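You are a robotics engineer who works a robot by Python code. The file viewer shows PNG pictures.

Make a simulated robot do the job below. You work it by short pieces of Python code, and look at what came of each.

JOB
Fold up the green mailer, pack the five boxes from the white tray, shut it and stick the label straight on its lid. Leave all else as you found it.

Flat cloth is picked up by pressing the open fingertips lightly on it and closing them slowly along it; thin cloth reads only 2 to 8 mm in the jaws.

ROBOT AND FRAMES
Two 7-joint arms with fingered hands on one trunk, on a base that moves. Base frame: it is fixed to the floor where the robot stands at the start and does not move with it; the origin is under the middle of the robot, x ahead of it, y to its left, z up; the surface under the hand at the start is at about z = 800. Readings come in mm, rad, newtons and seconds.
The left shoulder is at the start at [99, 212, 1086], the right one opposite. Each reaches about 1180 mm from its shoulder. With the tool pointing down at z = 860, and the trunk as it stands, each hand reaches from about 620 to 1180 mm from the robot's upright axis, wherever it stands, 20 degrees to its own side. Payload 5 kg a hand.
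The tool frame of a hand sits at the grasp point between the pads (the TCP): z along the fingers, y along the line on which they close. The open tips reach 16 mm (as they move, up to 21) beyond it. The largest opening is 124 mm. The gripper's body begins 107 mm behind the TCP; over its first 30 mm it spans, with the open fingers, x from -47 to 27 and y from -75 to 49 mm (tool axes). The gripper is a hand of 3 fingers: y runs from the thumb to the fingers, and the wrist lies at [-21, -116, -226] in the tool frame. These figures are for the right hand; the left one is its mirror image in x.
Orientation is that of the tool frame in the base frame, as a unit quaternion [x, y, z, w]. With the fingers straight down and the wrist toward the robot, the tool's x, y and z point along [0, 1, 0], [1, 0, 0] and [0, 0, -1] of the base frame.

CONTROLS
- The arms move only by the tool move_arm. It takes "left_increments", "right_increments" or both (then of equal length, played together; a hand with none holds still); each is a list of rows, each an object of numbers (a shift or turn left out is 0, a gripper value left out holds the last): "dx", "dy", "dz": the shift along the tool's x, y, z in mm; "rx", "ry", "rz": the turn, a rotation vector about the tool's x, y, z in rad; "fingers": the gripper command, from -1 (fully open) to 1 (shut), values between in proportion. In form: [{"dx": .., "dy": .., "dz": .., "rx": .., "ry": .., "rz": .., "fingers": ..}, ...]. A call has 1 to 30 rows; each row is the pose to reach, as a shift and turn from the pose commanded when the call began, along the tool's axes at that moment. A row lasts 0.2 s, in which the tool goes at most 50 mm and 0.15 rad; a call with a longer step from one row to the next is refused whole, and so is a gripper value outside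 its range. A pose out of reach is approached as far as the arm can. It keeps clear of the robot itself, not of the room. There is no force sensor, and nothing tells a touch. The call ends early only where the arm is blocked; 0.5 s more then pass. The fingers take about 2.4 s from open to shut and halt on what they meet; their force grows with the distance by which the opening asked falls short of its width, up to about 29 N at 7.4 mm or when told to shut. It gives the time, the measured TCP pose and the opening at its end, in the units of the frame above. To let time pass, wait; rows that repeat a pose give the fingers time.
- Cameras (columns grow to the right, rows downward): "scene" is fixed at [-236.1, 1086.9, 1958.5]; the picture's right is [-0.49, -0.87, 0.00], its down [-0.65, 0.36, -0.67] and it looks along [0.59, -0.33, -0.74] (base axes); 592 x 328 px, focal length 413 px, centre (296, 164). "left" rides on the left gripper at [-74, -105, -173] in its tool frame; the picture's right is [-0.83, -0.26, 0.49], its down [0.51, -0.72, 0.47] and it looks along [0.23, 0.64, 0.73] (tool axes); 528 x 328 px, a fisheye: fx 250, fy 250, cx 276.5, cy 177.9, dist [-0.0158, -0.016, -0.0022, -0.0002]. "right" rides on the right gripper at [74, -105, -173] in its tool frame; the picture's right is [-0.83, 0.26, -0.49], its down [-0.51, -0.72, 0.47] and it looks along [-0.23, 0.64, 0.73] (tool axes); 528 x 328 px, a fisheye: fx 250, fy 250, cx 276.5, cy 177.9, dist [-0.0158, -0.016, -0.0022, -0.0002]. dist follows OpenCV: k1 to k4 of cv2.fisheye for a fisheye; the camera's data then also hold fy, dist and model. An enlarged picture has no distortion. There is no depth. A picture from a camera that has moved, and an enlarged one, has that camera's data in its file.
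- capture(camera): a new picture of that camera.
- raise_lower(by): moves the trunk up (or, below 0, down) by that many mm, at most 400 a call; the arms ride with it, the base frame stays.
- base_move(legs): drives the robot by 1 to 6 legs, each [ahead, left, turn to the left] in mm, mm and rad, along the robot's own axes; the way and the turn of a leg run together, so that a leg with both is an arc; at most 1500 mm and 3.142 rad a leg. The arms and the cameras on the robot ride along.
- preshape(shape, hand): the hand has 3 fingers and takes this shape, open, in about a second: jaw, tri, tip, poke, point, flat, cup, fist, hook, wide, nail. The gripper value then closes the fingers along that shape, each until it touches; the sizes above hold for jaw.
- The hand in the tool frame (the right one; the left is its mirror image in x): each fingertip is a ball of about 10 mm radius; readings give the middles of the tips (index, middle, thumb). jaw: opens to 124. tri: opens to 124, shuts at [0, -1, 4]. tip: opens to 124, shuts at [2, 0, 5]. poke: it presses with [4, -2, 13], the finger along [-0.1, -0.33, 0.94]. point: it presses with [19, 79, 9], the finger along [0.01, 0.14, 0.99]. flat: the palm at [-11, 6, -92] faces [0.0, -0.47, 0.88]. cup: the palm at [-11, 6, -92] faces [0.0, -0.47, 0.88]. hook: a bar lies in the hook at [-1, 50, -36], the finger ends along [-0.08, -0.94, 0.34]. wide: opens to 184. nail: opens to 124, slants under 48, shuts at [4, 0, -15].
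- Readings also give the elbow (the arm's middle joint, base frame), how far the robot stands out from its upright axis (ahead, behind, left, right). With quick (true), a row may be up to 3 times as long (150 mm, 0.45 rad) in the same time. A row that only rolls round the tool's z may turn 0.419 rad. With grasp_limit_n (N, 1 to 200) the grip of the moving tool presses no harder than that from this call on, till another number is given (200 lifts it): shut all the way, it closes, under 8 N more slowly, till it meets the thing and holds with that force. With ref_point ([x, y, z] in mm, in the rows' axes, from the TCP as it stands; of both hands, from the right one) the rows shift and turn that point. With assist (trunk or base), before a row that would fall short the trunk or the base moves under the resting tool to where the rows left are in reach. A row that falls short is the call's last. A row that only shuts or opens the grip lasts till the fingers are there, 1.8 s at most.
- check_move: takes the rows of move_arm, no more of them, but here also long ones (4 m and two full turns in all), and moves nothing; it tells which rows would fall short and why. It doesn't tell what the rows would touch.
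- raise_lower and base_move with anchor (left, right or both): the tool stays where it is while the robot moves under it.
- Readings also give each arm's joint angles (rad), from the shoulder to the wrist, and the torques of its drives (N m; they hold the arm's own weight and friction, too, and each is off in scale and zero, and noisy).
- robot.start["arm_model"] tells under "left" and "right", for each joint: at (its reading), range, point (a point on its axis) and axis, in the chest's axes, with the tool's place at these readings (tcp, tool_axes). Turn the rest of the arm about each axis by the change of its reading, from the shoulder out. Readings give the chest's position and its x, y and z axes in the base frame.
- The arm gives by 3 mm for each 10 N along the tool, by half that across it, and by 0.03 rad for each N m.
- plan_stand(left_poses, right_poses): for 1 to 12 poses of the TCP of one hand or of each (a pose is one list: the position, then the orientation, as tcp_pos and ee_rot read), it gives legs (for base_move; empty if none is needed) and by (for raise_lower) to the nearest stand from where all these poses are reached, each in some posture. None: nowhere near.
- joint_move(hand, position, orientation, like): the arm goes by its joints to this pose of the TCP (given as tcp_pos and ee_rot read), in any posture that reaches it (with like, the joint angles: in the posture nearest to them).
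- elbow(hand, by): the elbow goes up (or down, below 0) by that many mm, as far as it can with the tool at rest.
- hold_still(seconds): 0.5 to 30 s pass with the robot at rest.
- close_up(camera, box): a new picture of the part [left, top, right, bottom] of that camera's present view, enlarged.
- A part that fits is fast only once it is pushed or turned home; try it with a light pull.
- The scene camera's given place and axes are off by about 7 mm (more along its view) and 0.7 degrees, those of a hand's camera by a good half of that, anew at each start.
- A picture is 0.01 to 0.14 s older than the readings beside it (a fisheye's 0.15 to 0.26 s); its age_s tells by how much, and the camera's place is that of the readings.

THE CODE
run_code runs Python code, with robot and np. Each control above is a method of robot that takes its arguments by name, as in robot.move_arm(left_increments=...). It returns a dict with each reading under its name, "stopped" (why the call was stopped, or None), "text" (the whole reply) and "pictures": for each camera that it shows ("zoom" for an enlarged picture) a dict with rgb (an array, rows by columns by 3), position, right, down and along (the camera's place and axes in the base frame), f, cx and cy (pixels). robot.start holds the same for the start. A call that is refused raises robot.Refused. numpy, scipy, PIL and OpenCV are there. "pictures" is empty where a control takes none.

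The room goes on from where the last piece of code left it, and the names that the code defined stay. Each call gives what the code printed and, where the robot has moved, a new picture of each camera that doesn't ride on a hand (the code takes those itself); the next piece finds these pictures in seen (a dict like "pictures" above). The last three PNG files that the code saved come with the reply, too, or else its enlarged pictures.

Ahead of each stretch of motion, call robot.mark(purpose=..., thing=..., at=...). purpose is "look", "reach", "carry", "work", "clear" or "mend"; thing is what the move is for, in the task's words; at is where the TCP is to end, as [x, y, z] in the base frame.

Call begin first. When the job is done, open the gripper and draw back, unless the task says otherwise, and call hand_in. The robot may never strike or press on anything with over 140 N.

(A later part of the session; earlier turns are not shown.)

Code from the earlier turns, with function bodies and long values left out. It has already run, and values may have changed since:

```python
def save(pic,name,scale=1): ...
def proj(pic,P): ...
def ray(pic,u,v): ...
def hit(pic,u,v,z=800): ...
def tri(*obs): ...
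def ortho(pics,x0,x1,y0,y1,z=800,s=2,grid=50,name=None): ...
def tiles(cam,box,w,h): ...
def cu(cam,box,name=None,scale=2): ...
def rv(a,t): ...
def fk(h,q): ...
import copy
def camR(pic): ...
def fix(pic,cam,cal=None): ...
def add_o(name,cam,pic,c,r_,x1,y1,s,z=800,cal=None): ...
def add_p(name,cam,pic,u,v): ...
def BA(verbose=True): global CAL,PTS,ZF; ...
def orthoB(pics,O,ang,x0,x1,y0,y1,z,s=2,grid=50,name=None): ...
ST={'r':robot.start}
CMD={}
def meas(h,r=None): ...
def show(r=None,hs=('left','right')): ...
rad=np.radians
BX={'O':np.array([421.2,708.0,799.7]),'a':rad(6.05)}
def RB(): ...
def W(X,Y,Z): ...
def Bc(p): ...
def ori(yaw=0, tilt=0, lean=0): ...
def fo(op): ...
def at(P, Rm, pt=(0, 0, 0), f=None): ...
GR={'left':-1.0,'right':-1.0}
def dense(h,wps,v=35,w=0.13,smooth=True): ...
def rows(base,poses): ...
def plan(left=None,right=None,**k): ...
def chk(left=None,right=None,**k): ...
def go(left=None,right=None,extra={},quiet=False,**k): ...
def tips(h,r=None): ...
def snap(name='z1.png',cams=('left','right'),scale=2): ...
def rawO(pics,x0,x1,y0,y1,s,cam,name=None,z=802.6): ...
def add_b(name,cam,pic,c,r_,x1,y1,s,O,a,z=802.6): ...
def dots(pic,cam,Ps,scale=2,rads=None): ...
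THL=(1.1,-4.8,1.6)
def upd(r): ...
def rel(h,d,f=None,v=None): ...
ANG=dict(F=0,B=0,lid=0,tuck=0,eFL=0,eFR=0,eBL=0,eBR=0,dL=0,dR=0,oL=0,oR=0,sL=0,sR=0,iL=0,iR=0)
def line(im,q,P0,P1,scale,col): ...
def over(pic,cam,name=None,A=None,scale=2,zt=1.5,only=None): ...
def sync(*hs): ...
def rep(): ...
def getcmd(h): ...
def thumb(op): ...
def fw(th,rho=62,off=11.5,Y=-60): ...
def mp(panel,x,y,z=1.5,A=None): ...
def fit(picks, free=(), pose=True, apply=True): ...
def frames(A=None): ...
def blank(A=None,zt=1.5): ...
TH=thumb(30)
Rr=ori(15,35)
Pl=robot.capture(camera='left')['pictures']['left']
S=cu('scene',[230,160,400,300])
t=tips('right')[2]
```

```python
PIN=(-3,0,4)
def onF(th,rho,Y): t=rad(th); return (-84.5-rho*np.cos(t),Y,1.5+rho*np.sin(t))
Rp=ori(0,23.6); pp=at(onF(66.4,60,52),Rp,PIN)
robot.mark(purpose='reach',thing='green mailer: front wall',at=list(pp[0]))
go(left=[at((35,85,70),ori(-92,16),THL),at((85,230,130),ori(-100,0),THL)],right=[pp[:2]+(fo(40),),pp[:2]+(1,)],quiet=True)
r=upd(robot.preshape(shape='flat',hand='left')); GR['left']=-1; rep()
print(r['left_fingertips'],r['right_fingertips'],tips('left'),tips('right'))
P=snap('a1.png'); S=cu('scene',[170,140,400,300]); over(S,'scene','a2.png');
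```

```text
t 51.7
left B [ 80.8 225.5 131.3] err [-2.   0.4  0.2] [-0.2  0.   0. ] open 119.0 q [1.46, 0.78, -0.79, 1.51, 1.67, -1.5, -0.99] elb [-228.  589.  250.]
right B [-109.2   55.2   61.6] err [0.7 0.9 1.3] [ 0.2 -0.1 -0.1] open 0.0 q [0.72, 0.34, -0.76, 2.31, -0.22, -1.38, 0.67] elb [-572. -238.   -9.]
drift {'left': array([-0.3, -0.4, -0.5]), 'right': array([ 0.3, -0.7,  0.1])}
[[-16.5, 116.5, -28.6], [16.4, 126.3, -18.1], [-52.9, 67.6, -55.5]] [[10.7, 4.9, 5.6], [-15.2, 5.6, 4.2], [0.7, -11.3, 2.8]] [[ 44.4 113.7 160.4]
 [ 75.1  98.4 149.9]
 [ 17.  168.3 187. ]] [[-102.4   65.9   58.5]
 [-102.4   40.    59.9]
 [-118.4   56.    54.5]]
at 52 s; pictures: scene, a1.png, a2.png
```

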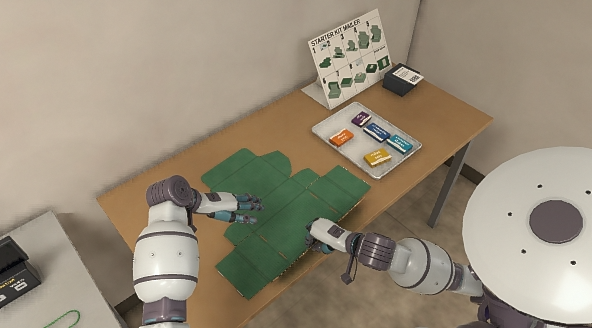

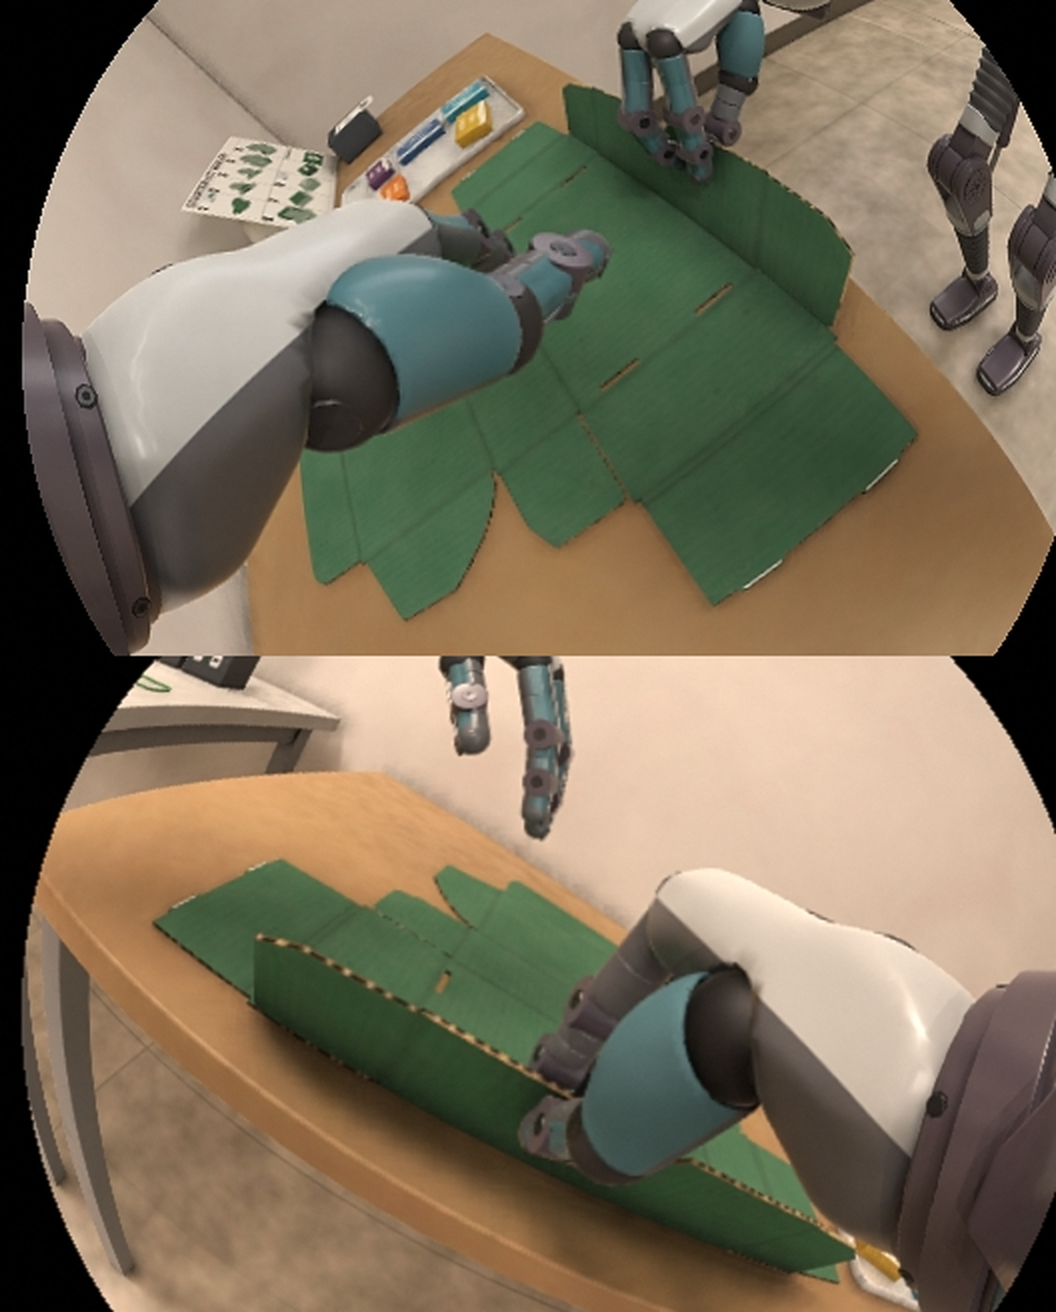

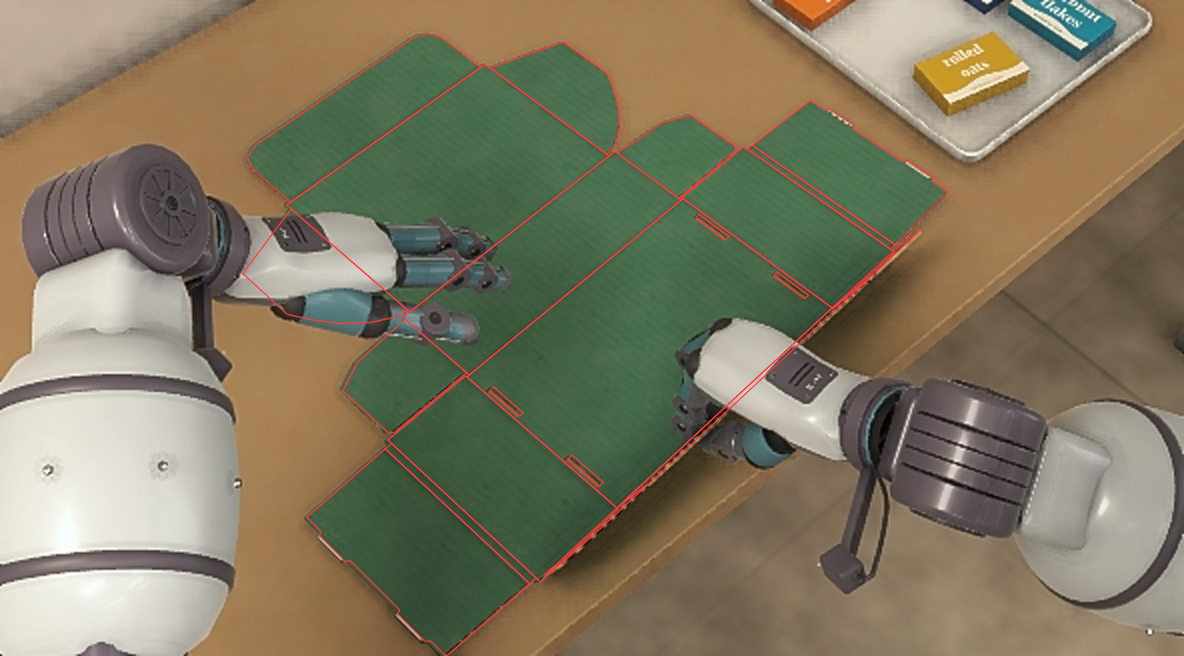

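```python
EDGE_P=np.array([306.8,695.9,800]); EDGE_N=np.array([np.cos(rad(13.2)),np.sin(rad(13.2)),0])
inside=lambda X,Y: float((W(X,Y,0)-EDGE_P)@EDGE_N)
BX1=copy.deepcopy(BX)
BX['O']=np.array([419.5,725.6,800.]); BX['a']=rad(32.6)
print([inside(*p) for p in ((0,0),(-84.5,128),(-86,195),(-167,70),(-30,70))])
IDF=(-16.5,116.5,-28.6)
def flatL(psi,s,roll=0):
    R_=ori(-90-psi,28-s); return R_@rv([0,0.88,0.47],rad(roll))
def bw(th,rho,Y,off=11.5):
    t=rad(th); return (84.5+rho*np.cos(t)+off*np.sin(t),Y,1.5+rho*np.sin(t)-off*np.cos(t))
pre=[at((110,270,110),flatL(25,24),IDF),at((135,250,40),flatL(38,20),IDF)]
wedge=[at((138,105,24),flatL(40,20),IDF)]
TAB=[(35,68,40,20),(50,66,40,20),(70,63,38,22),(90,60,35,25),(110,57,30,30),(135,54,22,38),(155,52,15,46),(174,52,8,52)]
barc=[at(bw(th,rho,100),flatL(psi,s),IDF)+(14,) for th,rho,psi,s in TAB]
chk(left=pre+wedge+barc)
for w in wedge+barc: print([Bc(w[0]+w[1]@np.array(t)).round() for t in ST['r']['left_fingertips']+[[21,-116,-226],[-74,-105,-173]]])
lift=at(np.array(onF(66.4,60,52))+[0,0,140],RB()@rv([1,0,0],rad(8))@RB().T@ori(0,30),PIN)
chk(right=[lift]);
```

```text
[116.50436319609165, -5.714576281594698, -29.38420610472423, -64.26509991301698, 64.95640422580435]
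35 rows: every row is in reach
left fingertips at the last pose, as now bent (base frame): [[394.0, 828.0, 818.0], [426.0, 838.0, 805.0], [347.0, 843.0, 864.0]]
[array([138., 105.,  24.]), array([156.,  75.,  15.]), array([144., 168.,  44.]), array([332., 278., 187.]), array([248., 325., 136.])]
[array([147., 100.,  31.]), array([165.,  70.,  22.]), array([152., 163.,  51.]), array([341., 273., 194.]), array([257., 320., 143.])]
[array([136., 100.,  45.]), array([154.,  70.,  36.]), array([141., 163.,  64.]), array([330., 273., 208.]), array([246., 320., 157.])]
[array([117., 100.,  57.]), array([136.,  71.,  47.]), array([120., 163.,  78.]), array([301., 275., 229.]), array([216., 321., 177.])]
[array([ 96., 100.,  62.]), array([117.,  73.,  52.]), array([ 95., 162.,  86.]), array([266., 277., 246.]), array([180., 320., 194.])]
[array([ 76., 100.,  59.]), array([100.,  75.,  48.]), array([ 68., 160.,  88.]), array([221., 277., 264.]), array([134., 316., 211.])]
[array([ 54., 100.,  48.]), array([82., 80., 36.]), array([ 37., 154.,  83.]), array([162., 266., 283.]), array([ 73., 301., 228.])]
[array([ 42., 100.,  34.]), array([72., 86., 21.]), array([ 17., 146.,  75.]), array([120., 245., 293.]), array([ 30., 275., 240.])]
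[array([ 34., 100.,  18.]), array([66., 91.,  5.]), array([  3., 138.,  63.]), array([ 90., 226., 293.]), array([ -3., 250., 240.])]
5 rows: right hand would fall short: row 5 (row 5: joint 4 at its end (1 is at the shoulder); short by 8.0 mm and 0.017 rad; the last pose is in reach with the trunk moved by 50.0 mm; with assist the robot looks for a place from which the rows are in reach)
right fingertips at the last pose, as now bent (base frame): [[297.0, 725.0, 999.0], [311.0, 703.0, 998.0], [289.0, 709.0, 993.0]]
at 52 s; pictures: scene
```

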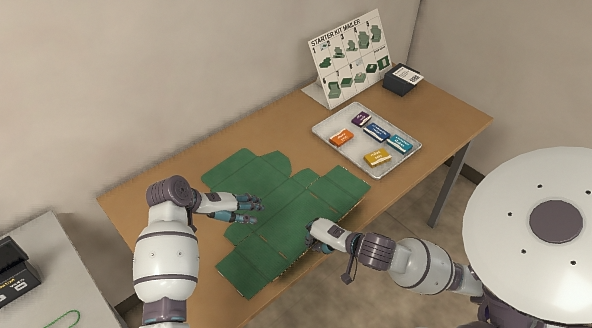

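```python
BX['O']=np.array([419.5,725.6,800.])+55*np.array([-EDGE_N[1],EDGE_N[0],0])+8*EDGE_N
for roll in (-25,25):
    w=at(bw(174,52,100),flatL(8,52,roll),IDF); print(roll,[Bc(w[0]+w[1]@np.array(t)).round() for t in ST['r']['left_fingertips']+[[21,-116,-226],[-74,-105,-173]]])
lift=at(np.array(onF(66.4,60,52))+[0,0,140],RB()@rv([1,0,0],rad(8))@RB().T@ori(0,28),PIN)
chk(right=[lift])
pre=[at((110,270,110),flatL(25,24),IDF),at((135,250,40),flatL(38,20),IDF)]; wedge=[at((138,105,24),flatL(40,20),IDF)]
chk(left=pre+wedge); print(tips('left'),tips('right'))
```

```text
-25 [array([ 34., 100.,  18.]), array([ 62., 102.,  -3.]), array([  5., 126.,  72.]), array([115., 239., 280.]), array([ 10., 231., 254.])]
25 [array([ 34., 100.,  18.]), array([63., 80., 14.]), array([  7., 150.,  53.]), array([ 58., 222., 299.]), array([ -4., 272., 224.])]
5 rows: every row is in reach
right fingertips at the last pose, as now bent (base frame): [[293.0, 780.0, 999.0], [306.0, 759.0, 998.0], [284.0, 765.0, 993.0]]
20 rows: every row is in reach
left fingertips at the last pose, as now bent (base frame): [[474.0, 944.0, 824.0], [505.0, 929.0, 815.0], [445.0, 1001.0, 846.0]]
[[ 60.4  11.8 160.4]
 [ 86.1 -11.  149.9]
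 [ 48.   71.6 187. ]] [[ -93.8    3.6   58.5]
 [-100.5  -21.5   59.9]
 [-111.8   -1.9   54.5]]
at 52 s; pictures: scene
```

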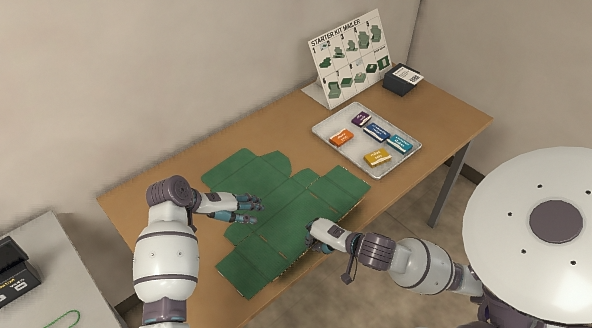

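```python
robot.mark(purpose='work',thing='green mailer: lift it to get under the back wall',at=list(lift[0]))
def wait(h,n): return (CMD[h][0]+np.array([0,0,0.01]),CMD[h][1],None,0.01/n)
go(left=[at((130,230,140),flatL(22,26),IDF)+(45,),at((160,265,48),flatL(38,20),IDF)+(16,)],right=[wait('right',4),lift+(22,)])
P=snap('a1.png'); S=cu('scene',[150,130,400,310],'a2.png'); print(ST['r']['right_fingertips'])
```

```text
t 56.1
left B [242.8 342.4   2.9] err [ 1.2 -0.9 -0.7] [-0.  -0.1  0.1] open 0.0 q [1.45, 0.78, -0.74, 0.78, 1.76, -1.79, -1.87] elb [-81. 545. 250.]
right B [-110.6   54.7  197.5] err [-0.1 -0.3 -3.4] [-0.1 -0.2  0.3] open 0.0 q [0.9, 0.3, -0.7, 2.46, 0.14, -1.45, 0.61] elb [-551. -190.   16.]
drift {'left': array([0. , 0.6, 0.1]), 'right': array([-0.1,  0.5,  0.6])}
[[8.7, 5.5, 5.4], [-15.6, 7.7, 4.7], [-0.4, -11.1, 3.4]]
at 56 s; pictures: scene, a1.png, a2.png
```

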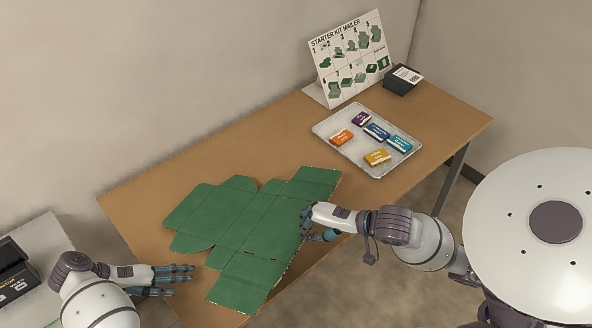

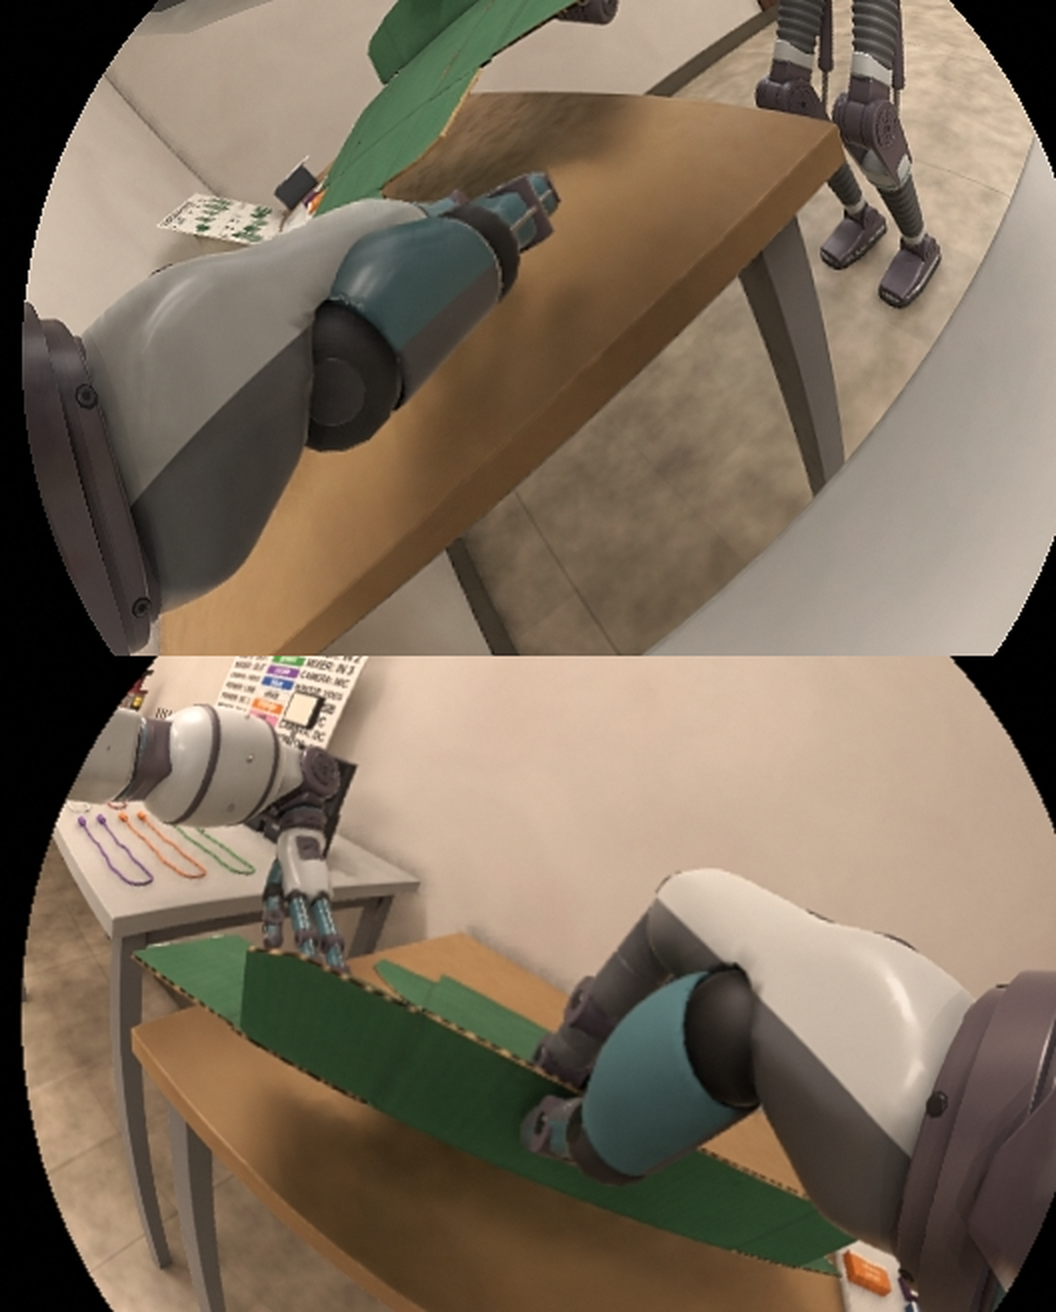

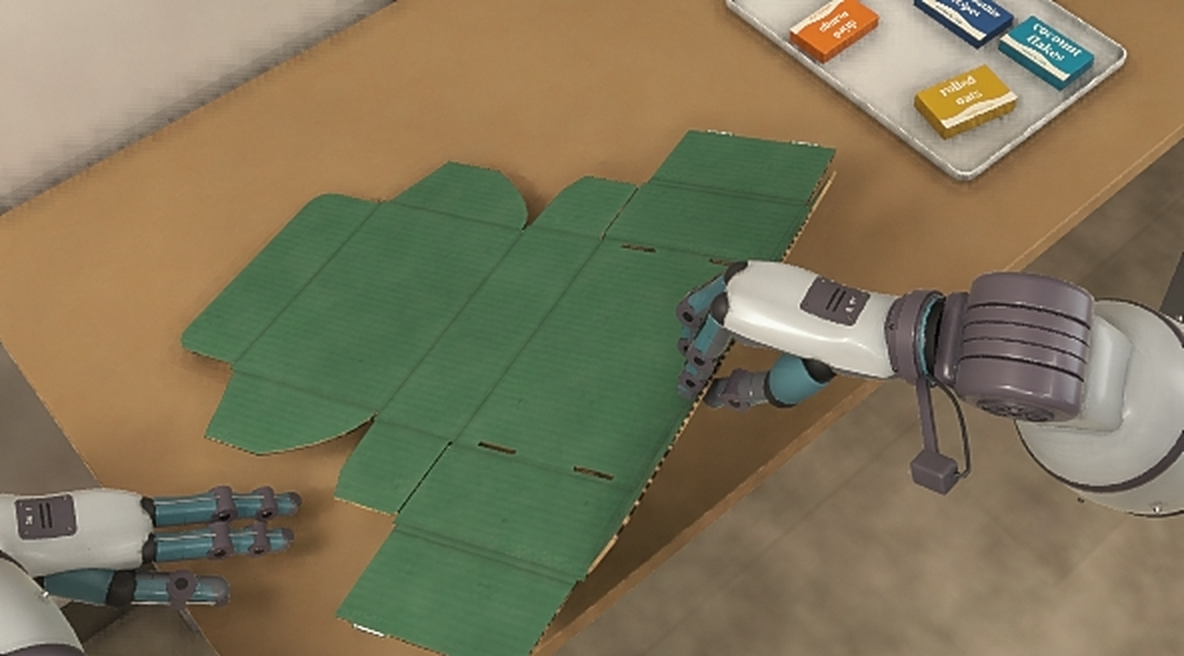

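```python
print(ST['r']['left_fingertips'],tips('left'))
BX2=copy.deepcopy(BX)
ANG.update(pz=100,pitch=20,roll=8,F=55)
pk=[(S,'scene',2,497,448,'base',44.7,122,3),(S,'scene',2,594,473,'base',-44.7,122,3),(S,'scene',2,638,248,'base',44.7,-122,3),(S,'scene',2,451,441,'base',85.5,126,3),(S,'scene',2,603,238,'base',85.5,-126,3),
(S,'scene',2,376,414,'B',167,118,3),(S,'scene',2,524,229,'B',167,-118,3),(S,'scene',2,232,364,'lid',330.5,118,3),(S,'scene',2,385,200,'lid',330.5,-118,3),(S,'scene',2,205,436,'dL',298,190,3),(S,'scene',2,449,162,'dR',298,-190,3),(S,'scene',2,335,497,'eBL',146.5,205.5,3),(S,'scene',2,337,616,'iL',79,296,3),(S,'scene',2,691,130,'iR',79,-296,3),(S,'scene',2,835,149,'iR',-79,-296,3),
(P['right'],'right',2,133,951-656,'iL',-79,296,3),(P['right'],'right',2,248,949-656,'eFL',-146.5,205.5,1.5),(P['left'],'left',2,444,136,'eBL',146.5,205.5,0),(P['left'],'left',2,385,84,'iL',79,296,0),(S,'scene',2,836,173,'eFR',-146.5,-205.5,1.5)]
fit(pk[:17]+pk[19:],['pz','pitch','roll','F','B','lid','dL','dR','oL','oR','eBL'])
over(S,'scene','a1.png'); over(P['left'],'left','a2.png')
T=blank()
for k in ('B','eBL','dL','lid','iL'): print(k,T[k].round().tolist())
print(tips('left'),tips('right'))
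```

```text
[[-17.0, 118.9, -30.9], [15.5, 130.7, -23.0], [-50.7, 69.2, -58.2]] [[159.6 263.2  49.9]
 [177.5 233.2  43.7]
 [165.6 325.7  70.1]]
shift [-6.6 14.3  4.2] {'pz': 108.0, 'pitch': 16.5, 'roll': 6.2, 'F': 52.8, 'B': 1.8, 'lid': 2.1, 'dL': -0.9, 'dR': -0.9, 'oL': -0.6, 'oR': -0.2, 'eBL': 0.0} res [0.5 1.2 0.7 1.6 1.3 2.9 1.4 2.7 1.4 0.5 2.  0.1 2.5 1.7 2.2 1.2 0.6 1. ]
pose [401.4 789.5 800. ] 36.81055846464176
B [[85.0, 125.0, 99.0], [164.0, 124.0, 78.0], [156.0, -125.0, 52.0], [78.0, -125.0, 72.0]]
eBL [[88.0, 125.0, 98.0], [91.0, 201.0, 106.0], [94.0, 204.0, 105.0], [148.0, 204.0, 91.0], [159.0, 179.0, 85.0], [161.0, 124.0, 79.0]]
dL [[167.0, 117.0, 76.0], [169.0, 129.0, 77.0], [179.0, 146.0, 76.0], [196.0, 163.0, 74.0], [216.0, 177.0, 71.0], [236.0, 188.0, 68.0], [295.0, 188.0, 54.0], [318.0, 116.0, 42.0]]
lid [[164.0, 117.0, 77.0], [324.0, 116.0, 41.0], [317.0, -119.0, 16.0], [157.0, -118.0, 52.0]]
iL [[85.0, 215.0, 108.0], [85.0, 294.0, 116.0], [69.0, 294.0, 121.0], [67.0, 297.0, 122.0], [38.0, 297.0, 130.0], [36.0, 294.0, 131.0], [-18.0, 294.0, 147.0], [-20.0, 297.0, 147.0], [-48.0, 297.0, 156.0], [-50.0, 294.0, 156.0], [-67.0, 294.0, 161.0], [-71.0, 215.0, 154.0]]
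[[184.1 236.   49.9]
 [199.7 204.8  43.7]
 [194.6 297.9  70.1]] [[ -92.7   56.3  196.6]
 [ -92.7   32.   194.8]
 [-108.8   49.2  189.3]]
at 56 s; pictures: a1.png, a2.png
```

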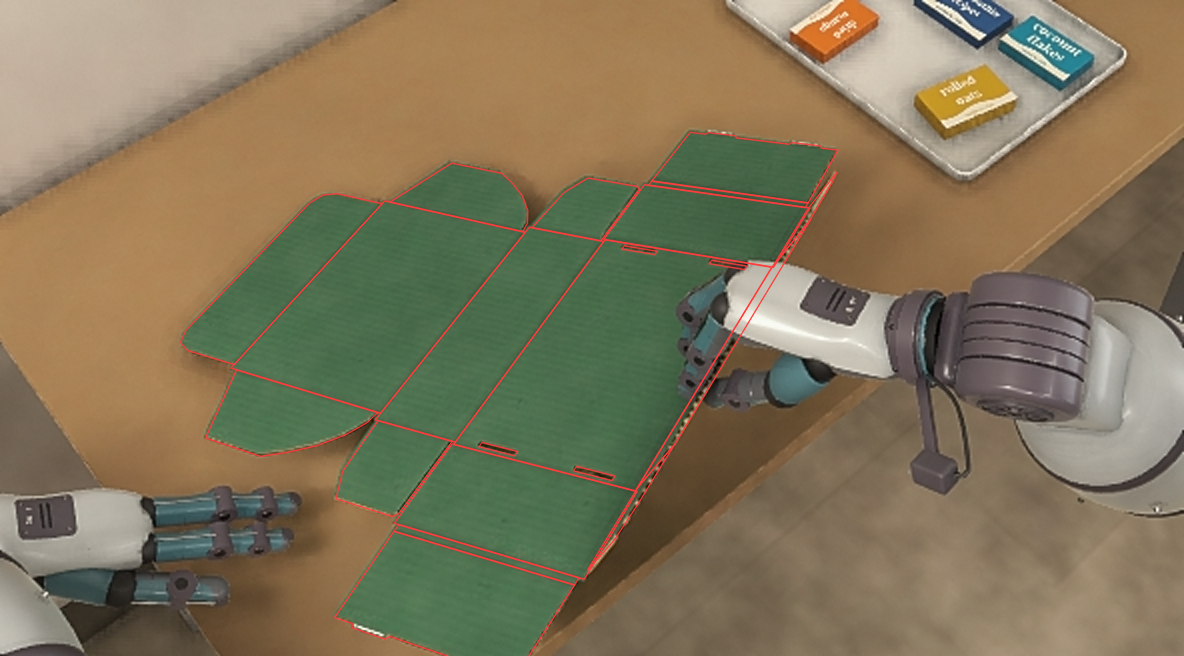

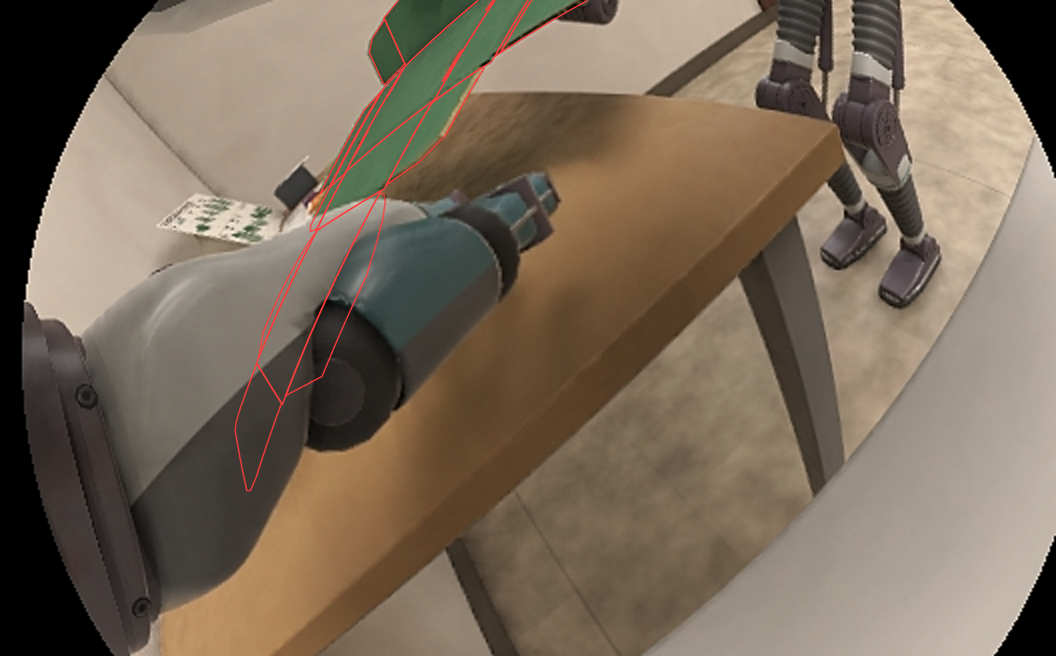

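```python
IDF=(-17,118.9,-30.9)
wedge=[at((160,190,27),flatL(38,19,5),IDF)+(25,),at((142,105,24),flatL(36,18,8),IDF)+(25,)]
low=at(onF(55,59.5,46),ori(-4.2,35),PIN)
robot.mark(purpose='reach',thing='green mailer: back wall',at=list(wedge[-1][0]))
go(left=wedge,quiet=True)
robot.mark(purpose='carry',thing='green mailer',at=list(low[0]))
go(right=[(low[0]+[0,0,25],low[1],None,25),low+(12,)])
P=snap('a1.png'); S=cu('scene',[150,130,400,310],'a2.png'); print(tips('left'),tips('right'))
```

```text
t 59.9
left B [229.7 178.9 -21.6] err [-0.1  1.6  2.5] [-0.1 -0.1 -0.1] open 119.0 q [1.32, 0.75, -0.71, 1.06, 1.8, -1.52, -1.72] elb [-59. 532. 203.]
right B [-120.6   49.1   54.8] err [ 0.2 -0.5  1.4] [-0.1 -0.2 -0.1] open 0.0 q [0.59, 0.43, -0.81, 2.35, -0.26, -0.99, 0.63] elb [-704. -141.  -12.]
drift {'left': array([-0.3, -0.6, -0. ]), 'right': array([-0.1,  0.5, -0.1])}
[[142.8 105.6  25.2]
 [161.8  78.6  20.2]
 [146.8 170.5  40.1]] [[-111.6   56.1   53.5]
 [-114.8   32.    55. ]
 [-127.8   49.2   45.6]]
at 60 s; pictures: scene, a1.png, a2.png
```

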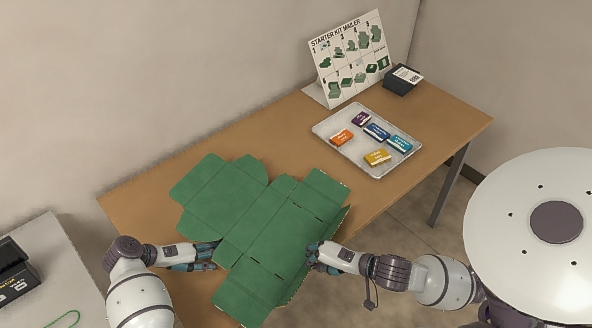

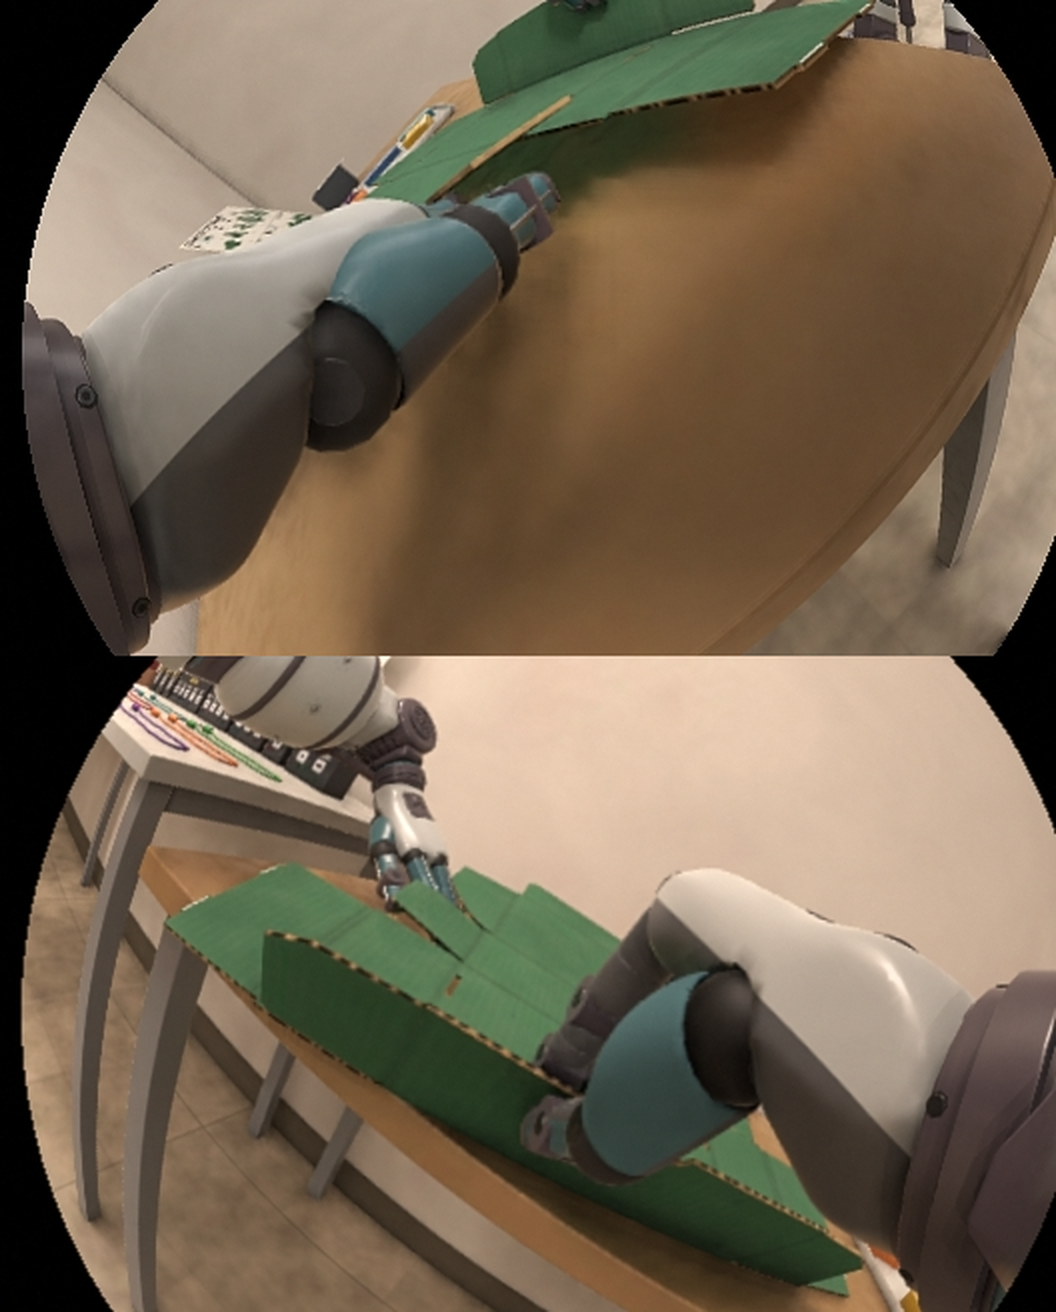

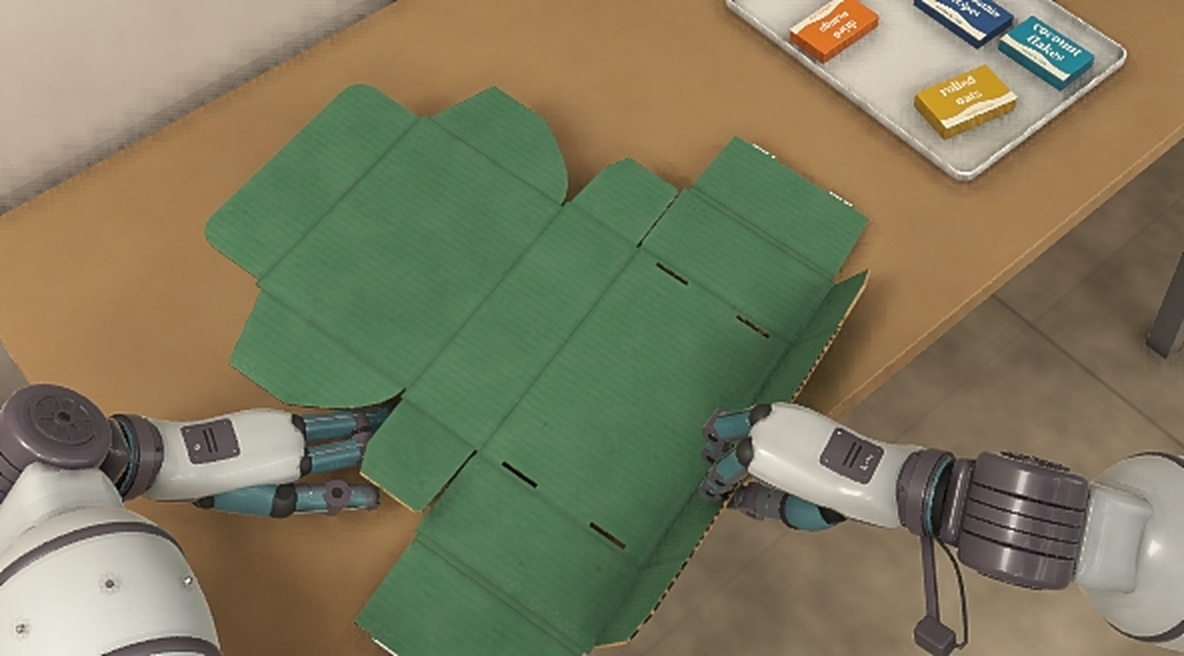

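```python
ANG.update(pz=20,pitch=-10,roll=0,F=60,B=0,lid=0,dL=0,dR=0,oL=0,oR=0,eBL=10)
pk=[(S,'scene',2,520,474,'base',44.7,122,3),(S,'scene',2,607,535,'base',-44.7,122,3),(S,'scene',2,672,273,'base',44.7,-122,3),(S,'scene',2,752,326,'base',-44.7,-122,3),(S,'scene',2,475,452,'base',85.5,126,3),(S,'scene',2,639,246,'base',85.5,-126,3),
(S,'scene',2,405,390,'B',167,118,3),(S,'scene',2,563,205,'B',167,-118,3),(S,'scene',2,257,284,'lid',330.5,118,3),(S,'scene',2,421,115,'lid',330.5,-118,3),(S,'scene',2,230,363,'dL',298,190,3),(S,'scene',2,495,86,'dR',298,-190,3),(S,'scene',2,361,474,'eBL',146.5,205.5,3),(S,'scene',2,356,622,'iL',79,296,3),(S,'scene',2,736,136,'iR',79,-296,3),(S,'scene',2,869,217,'iR',-79,-296,3),
(P['right'],'right',2,166,919-656,'iL',-79,296,3),(P['right'],'right',2,295,863-656,'iL',79,296,3),(P['right'],'right',2,265,933-656,'eFL',-146.5,205.5,1.5),(P['left'],'left',2,777,86,'iL',79,296,1.5),(S,'scene',2,868,270,'eFR',-146.5,-205.5,1.5)]
fit(pk,['pz','pitch','roll','F','B','lid','dL','dR','oL','oR','eBL'])
over(S,'scene','a1.png')
T=blank()
for k in ('base','B','eBL','dL','iL','iR'): print(k,T[k].round().tolist())
print(tips('left'),tips('right'),[inside(*p) for p in ((0,0),(-84.5,128),(-86,195),(-167,70),(-30,70))])
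```

```text
shift [-10.7 -18.1  -6.8] {'pz': 19.9, 'pitch': -11.6, 'roll': -0.4, 'F': 68.1, 'B': 2.9, 'lid': -1.7, 'dL': 3.2, 'dR': -0.2, 'oL': 0.5, 'oR': 0.1, 'eBL': 10.6} res [0.8 0.7 0.7 1.3 1.8 1.9 0.9 0.9 1.3 1.8 1.9 0.6 0.  2.3 1.8 1.9 1.1 0.8 1.4 0.6 2. ]
pose [403.7 768.6 800. ] 29.973351817395862
base [[83.0, 128.0, 38.0], [82.0, -128.0, 39.0], [-83.0, -128.0, 5.0], [-83.0, 128.0, 4.0]]
B [[83.0, 126.0, 38.0], [162.0, 126.0, 58.0], [161.0, -125.0, 60.0], [82.0, -125.0, 39.0]]
eBL [[86.0, 126.0, 38.0], [82.0, 201.0, 51.0], [85.0, 204.0, 53.0], [139.0, 204.0, 67.0], [152.0, 179.0, 66.0], [159.0, 126.0, 57.0]]
dL [[164.0, 118.0, 59.0], [166.0, 130.0, 60.0], [176.0, 147.0, 63.0], [192.0, 165.0, 67.0], [212.0, 179.0, 72.0], [230.0, 190.0, 77.0], [289.0, 190.0, 91.0], [316.0, 118.0, 93.0]]
iL [[80.0, 217.0, 37.0], [77.0, 296.0, 37.0], [61.0, 296.0, 33.0], [59.0, 299.0, 33.0], [29.0, 299.0, 27.0], [27.0, 296.0, 26.0], [-28.0, 296.0, 15.0], [-30.0, 299.0, 15.0], [-59.0, 299.0, 9.0], [-61.0, 296.0, 8.0], [-78.0, 296.0, 5.0], [-80.0, 217.0, 4.0]]
iR [[79.0, -216.0, 39.0], [77.0, -296.0, 40.0], [60.0, -296.0, 36.0], [58.0, -299.0, 36.0], [29.0, -299.0, 30.0], [27.0, -296.0, 29.0], [-28.0, -296.0, 18.0], [-30.0, -299.0, 18.0], [-60.0, -299.0, 12.0], [-62.0, -296.0, 11.0], [-78.0, -296.0, 8.0], [-80.0, -216.0, 7.0]]
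[[137.7 141.   25.2]
 [159.8 116.5  20.2]
 [133.9 206.   40.1]] [[-109.    61.6   53.5]
 [-109.4   37.3   55. ]
 [-124.2   52.9   45.6]] [110.92007578206174, -6.923846477824015, -27.69532390460039, -69.1757687801804, 61.99540486778376]
at 60 s; pictures: a1.png
```

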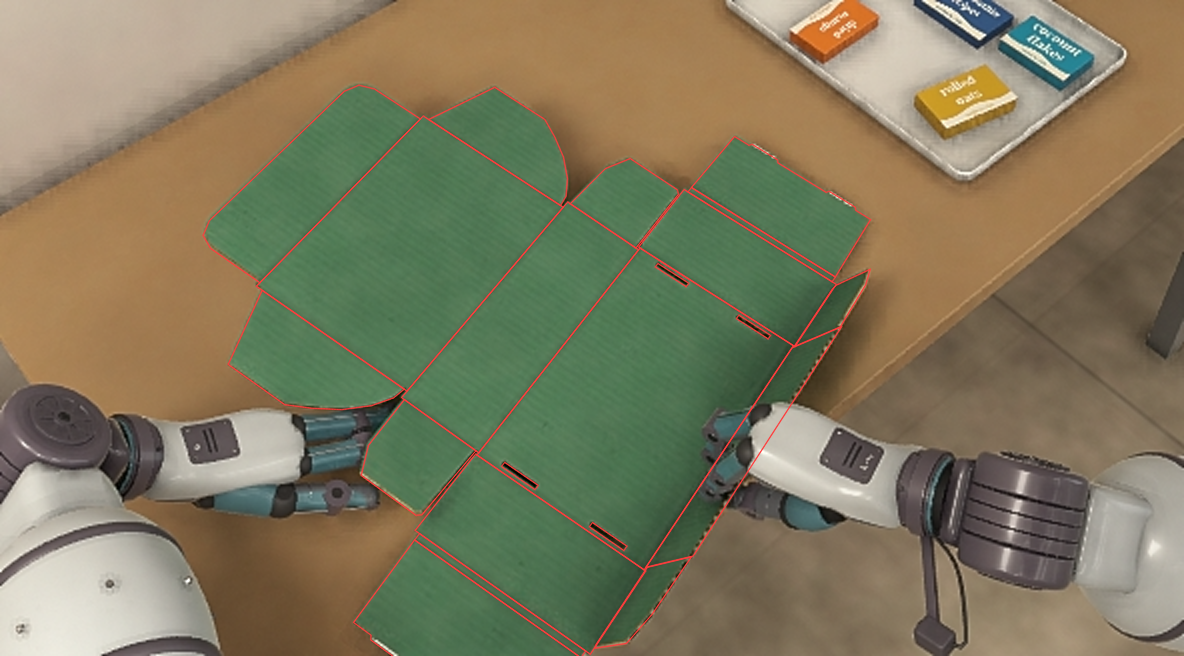

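```python
robot.mark(purpose='reach',thing='green mailer: back wall',at=list(at((138,85,19),flatL(30,9,2),IDF)[0]))
p,M=CMD['right']; Rn=rv([0,0,1],rad(5))@M; pn=p+M@np.array(PIN)-Rn@np.array(PIN)
go(left=[at((138,128,21),flatL(37,11,4),IDF)+(14,),at((136,85,19),flatL(30,9,2),IDF)+(14,)],right=[(pn,Rn,None)])
P=snap('a1.png'); S=cu('scene',[150,130,400,310]); over(S,'scene','a2.png'); print(tips('left'),tips('right'))
```

```text
t 61.6
left B [206.8 163.2 -47.3] err [ 2.4 -1.   0.4] [-0.1  0.  -0.1] open 0.0 q [1.36, 0.59, -0.7, 0.84, 1.85, -1.59, -1.73] elb [-99. 470. 192.]
right B [-118.2   53.2   53.4] err [-0.6 -0.2  0.4] [-0.3 -0.1  0. ] open 0.0 q [0.63, 0.5, -0.81, 2.35, -0.15, -0.92, 0.6] elb [-671. -236.    7.]
drift {'left': array([0. , 0.6, 0.5]), 'right': array([-0. , -0.5, -0.5])}
[[139.   83.8  19.6]
 [162.3  60.    8.5]
 [137.3 150.2  28.5]] [[-111.    63.2   51.6]
 [-109.    37.7   53.7]
 [-125.4   53.1   45. ]]
at 62 s; pictures: scene, a1.png, a2.png
```

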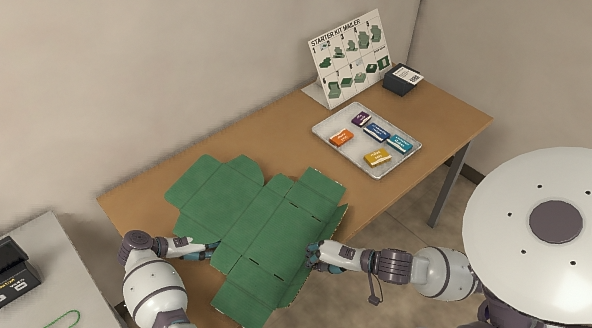

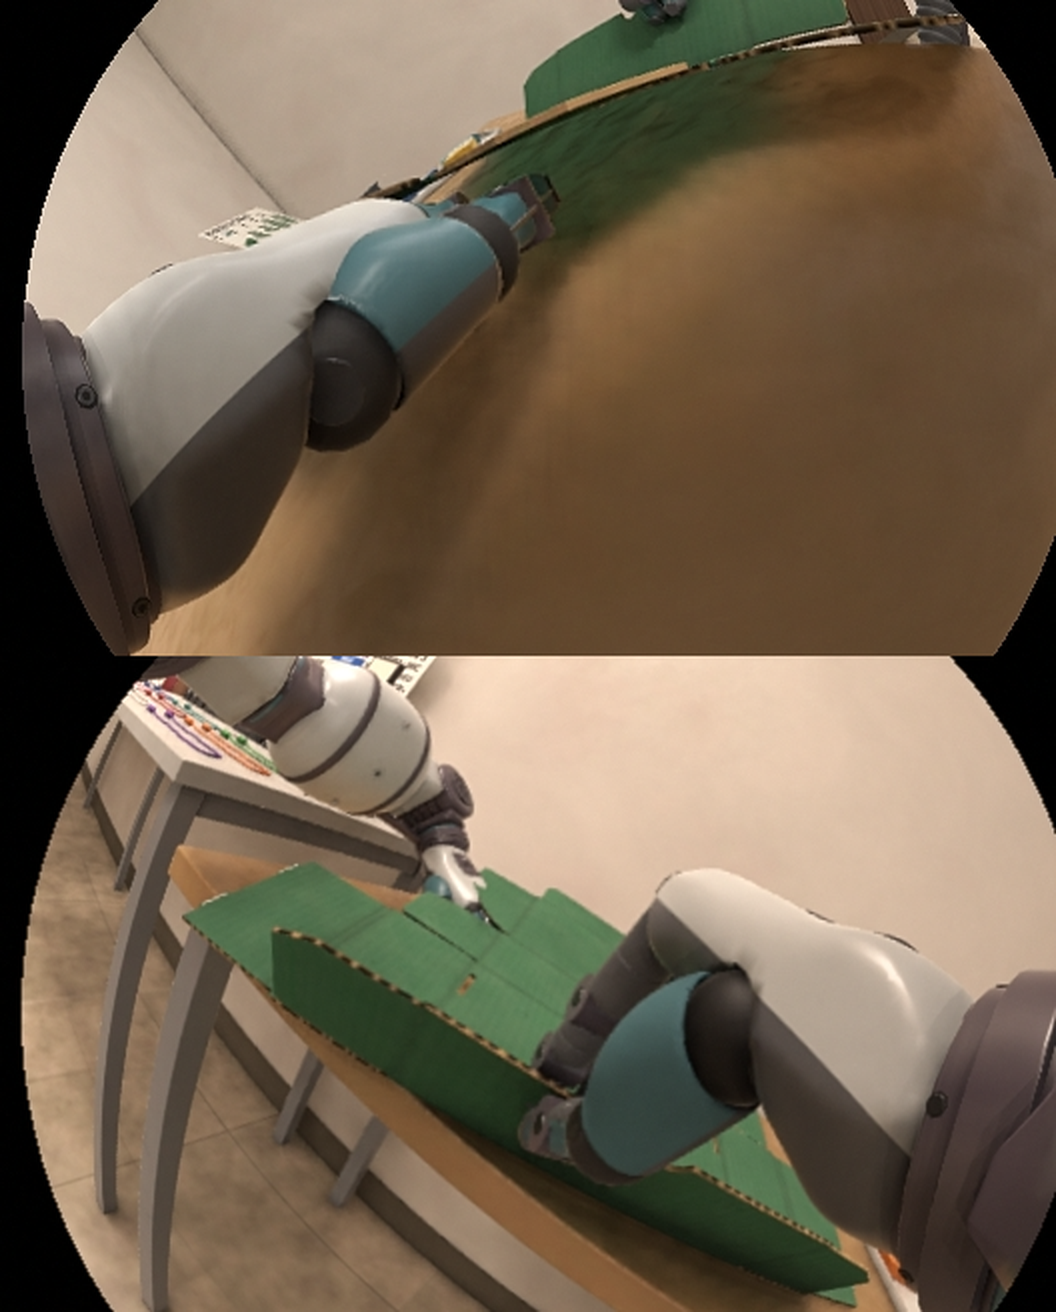

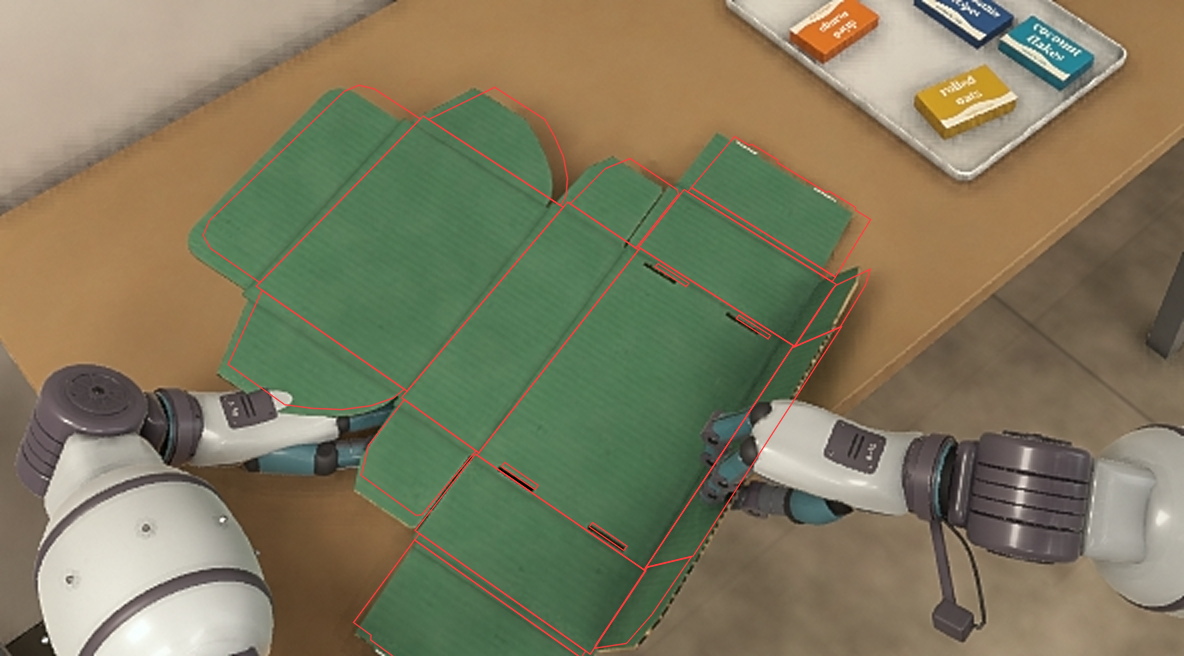

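```python
pk=[(S,'scene',2,516,478,'base',44.7,122,3),(S,'scene',2,606,539,'base',-44.7,122,3),(S,'scene',2,659,272,'base',44.7,-122,3),(S,'scene',2,742,323,'base',-44.7,-122,3),(S,'scene',2,626,245,'base',85.5,-126,3),(S,'scene',2,548,205,'B',167,-118,3),(S,'scene',2,245,289,'lid',330.5,118,3),(S,'scene',2,218,373,'dL',298,190,3),(S,'scene',2,476,89,'dR',298,-190,3),(S,'scene',2,717,133,'iR',79,-296,3),(P['right'],'right',2,185,916-656,'iL',-79,296,3),(P['right'],'right',2,303,862-656,'iL',79,296,3)]
fit(pk,['pz','pitch','roll','B'])
BX['O']=W(1.5,0,0)
FG=(-3.5,71.2,4.4)   # middle between the two open fingertips, right hand
Rh=ori(0,10)
press=at((-30,75,8),Rh,FG,-1)
robot.mark(purpose='work',thing='green mailer: hold the base',at=list(press[0]))
p,M=CMD['right']
go(right=[(p+RB()@np.array([4,2,3.]),ori(0,30),fo(60)),at((-36,68,42),ori(0,14),FG,-1),press+(9,)],left=[wait('left',10),at((141,90,27),flatL(32,13,8),IDF)+(4,)])
P=snap('a1.png'); S=cu('scene',[150,130,400,310]); ANG.update(pz=0,pitch=0,roll=0,B=35,F=66,dL=0,eBL=0); over(S,'scene','a2.png'); print(tips('left'),tips('right'),ST['r']['right_fingertips'])
```

```text
shift [3.8 4.6 2.5] {'pz': 20.8, 'pitch': -12.6, 'roll': -0.5, 'B': 4.6} res [2.3 1.2 1.7 1.1 3.  1.2 4.  1.  4.3 1.  2.2 9.1]
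pose [404.7 774.4 800. ] 32.45986993675619
t 65.5
left B [221.8 165.3 -32. ] err [ 0.   0.6 -2.1] [0.1 0.2 0. ] open 0.0 q [1.35, 0.66, -0.7, 0.94, 1.84, -1.53, -1.76] elb [-87. 497. 195.]
right B [-101.3   77.1    6.3] err [-1.9 -1.4  6.4] [-0.1 -2.  -0.2] open 119.4 q [0.78, 0.3, -0.85, 2.22, 0.02, -1.41, 0.54] elb [-584. -160.   -5.]
drift {'left': array([ 0.5, -0.2,  0.6]), 'right': array([ 1.5,  0.1, -0.1])}
[[142.8  89.6  24. ]
 [162.2  62.   20.6]
 [143.2 155.7  34.8]] [[ -30.    84.9   18.4]
 [ -22.3   61.8   21.5]
 [-171.7   77.7  -10.9]] [[8.0, 72.2, 2.9], [-15.1, 80.4, 1.5], [0.4, -72.5, 2.2]]
at 66 s; pictures: scene, a1.png, a2.png
```

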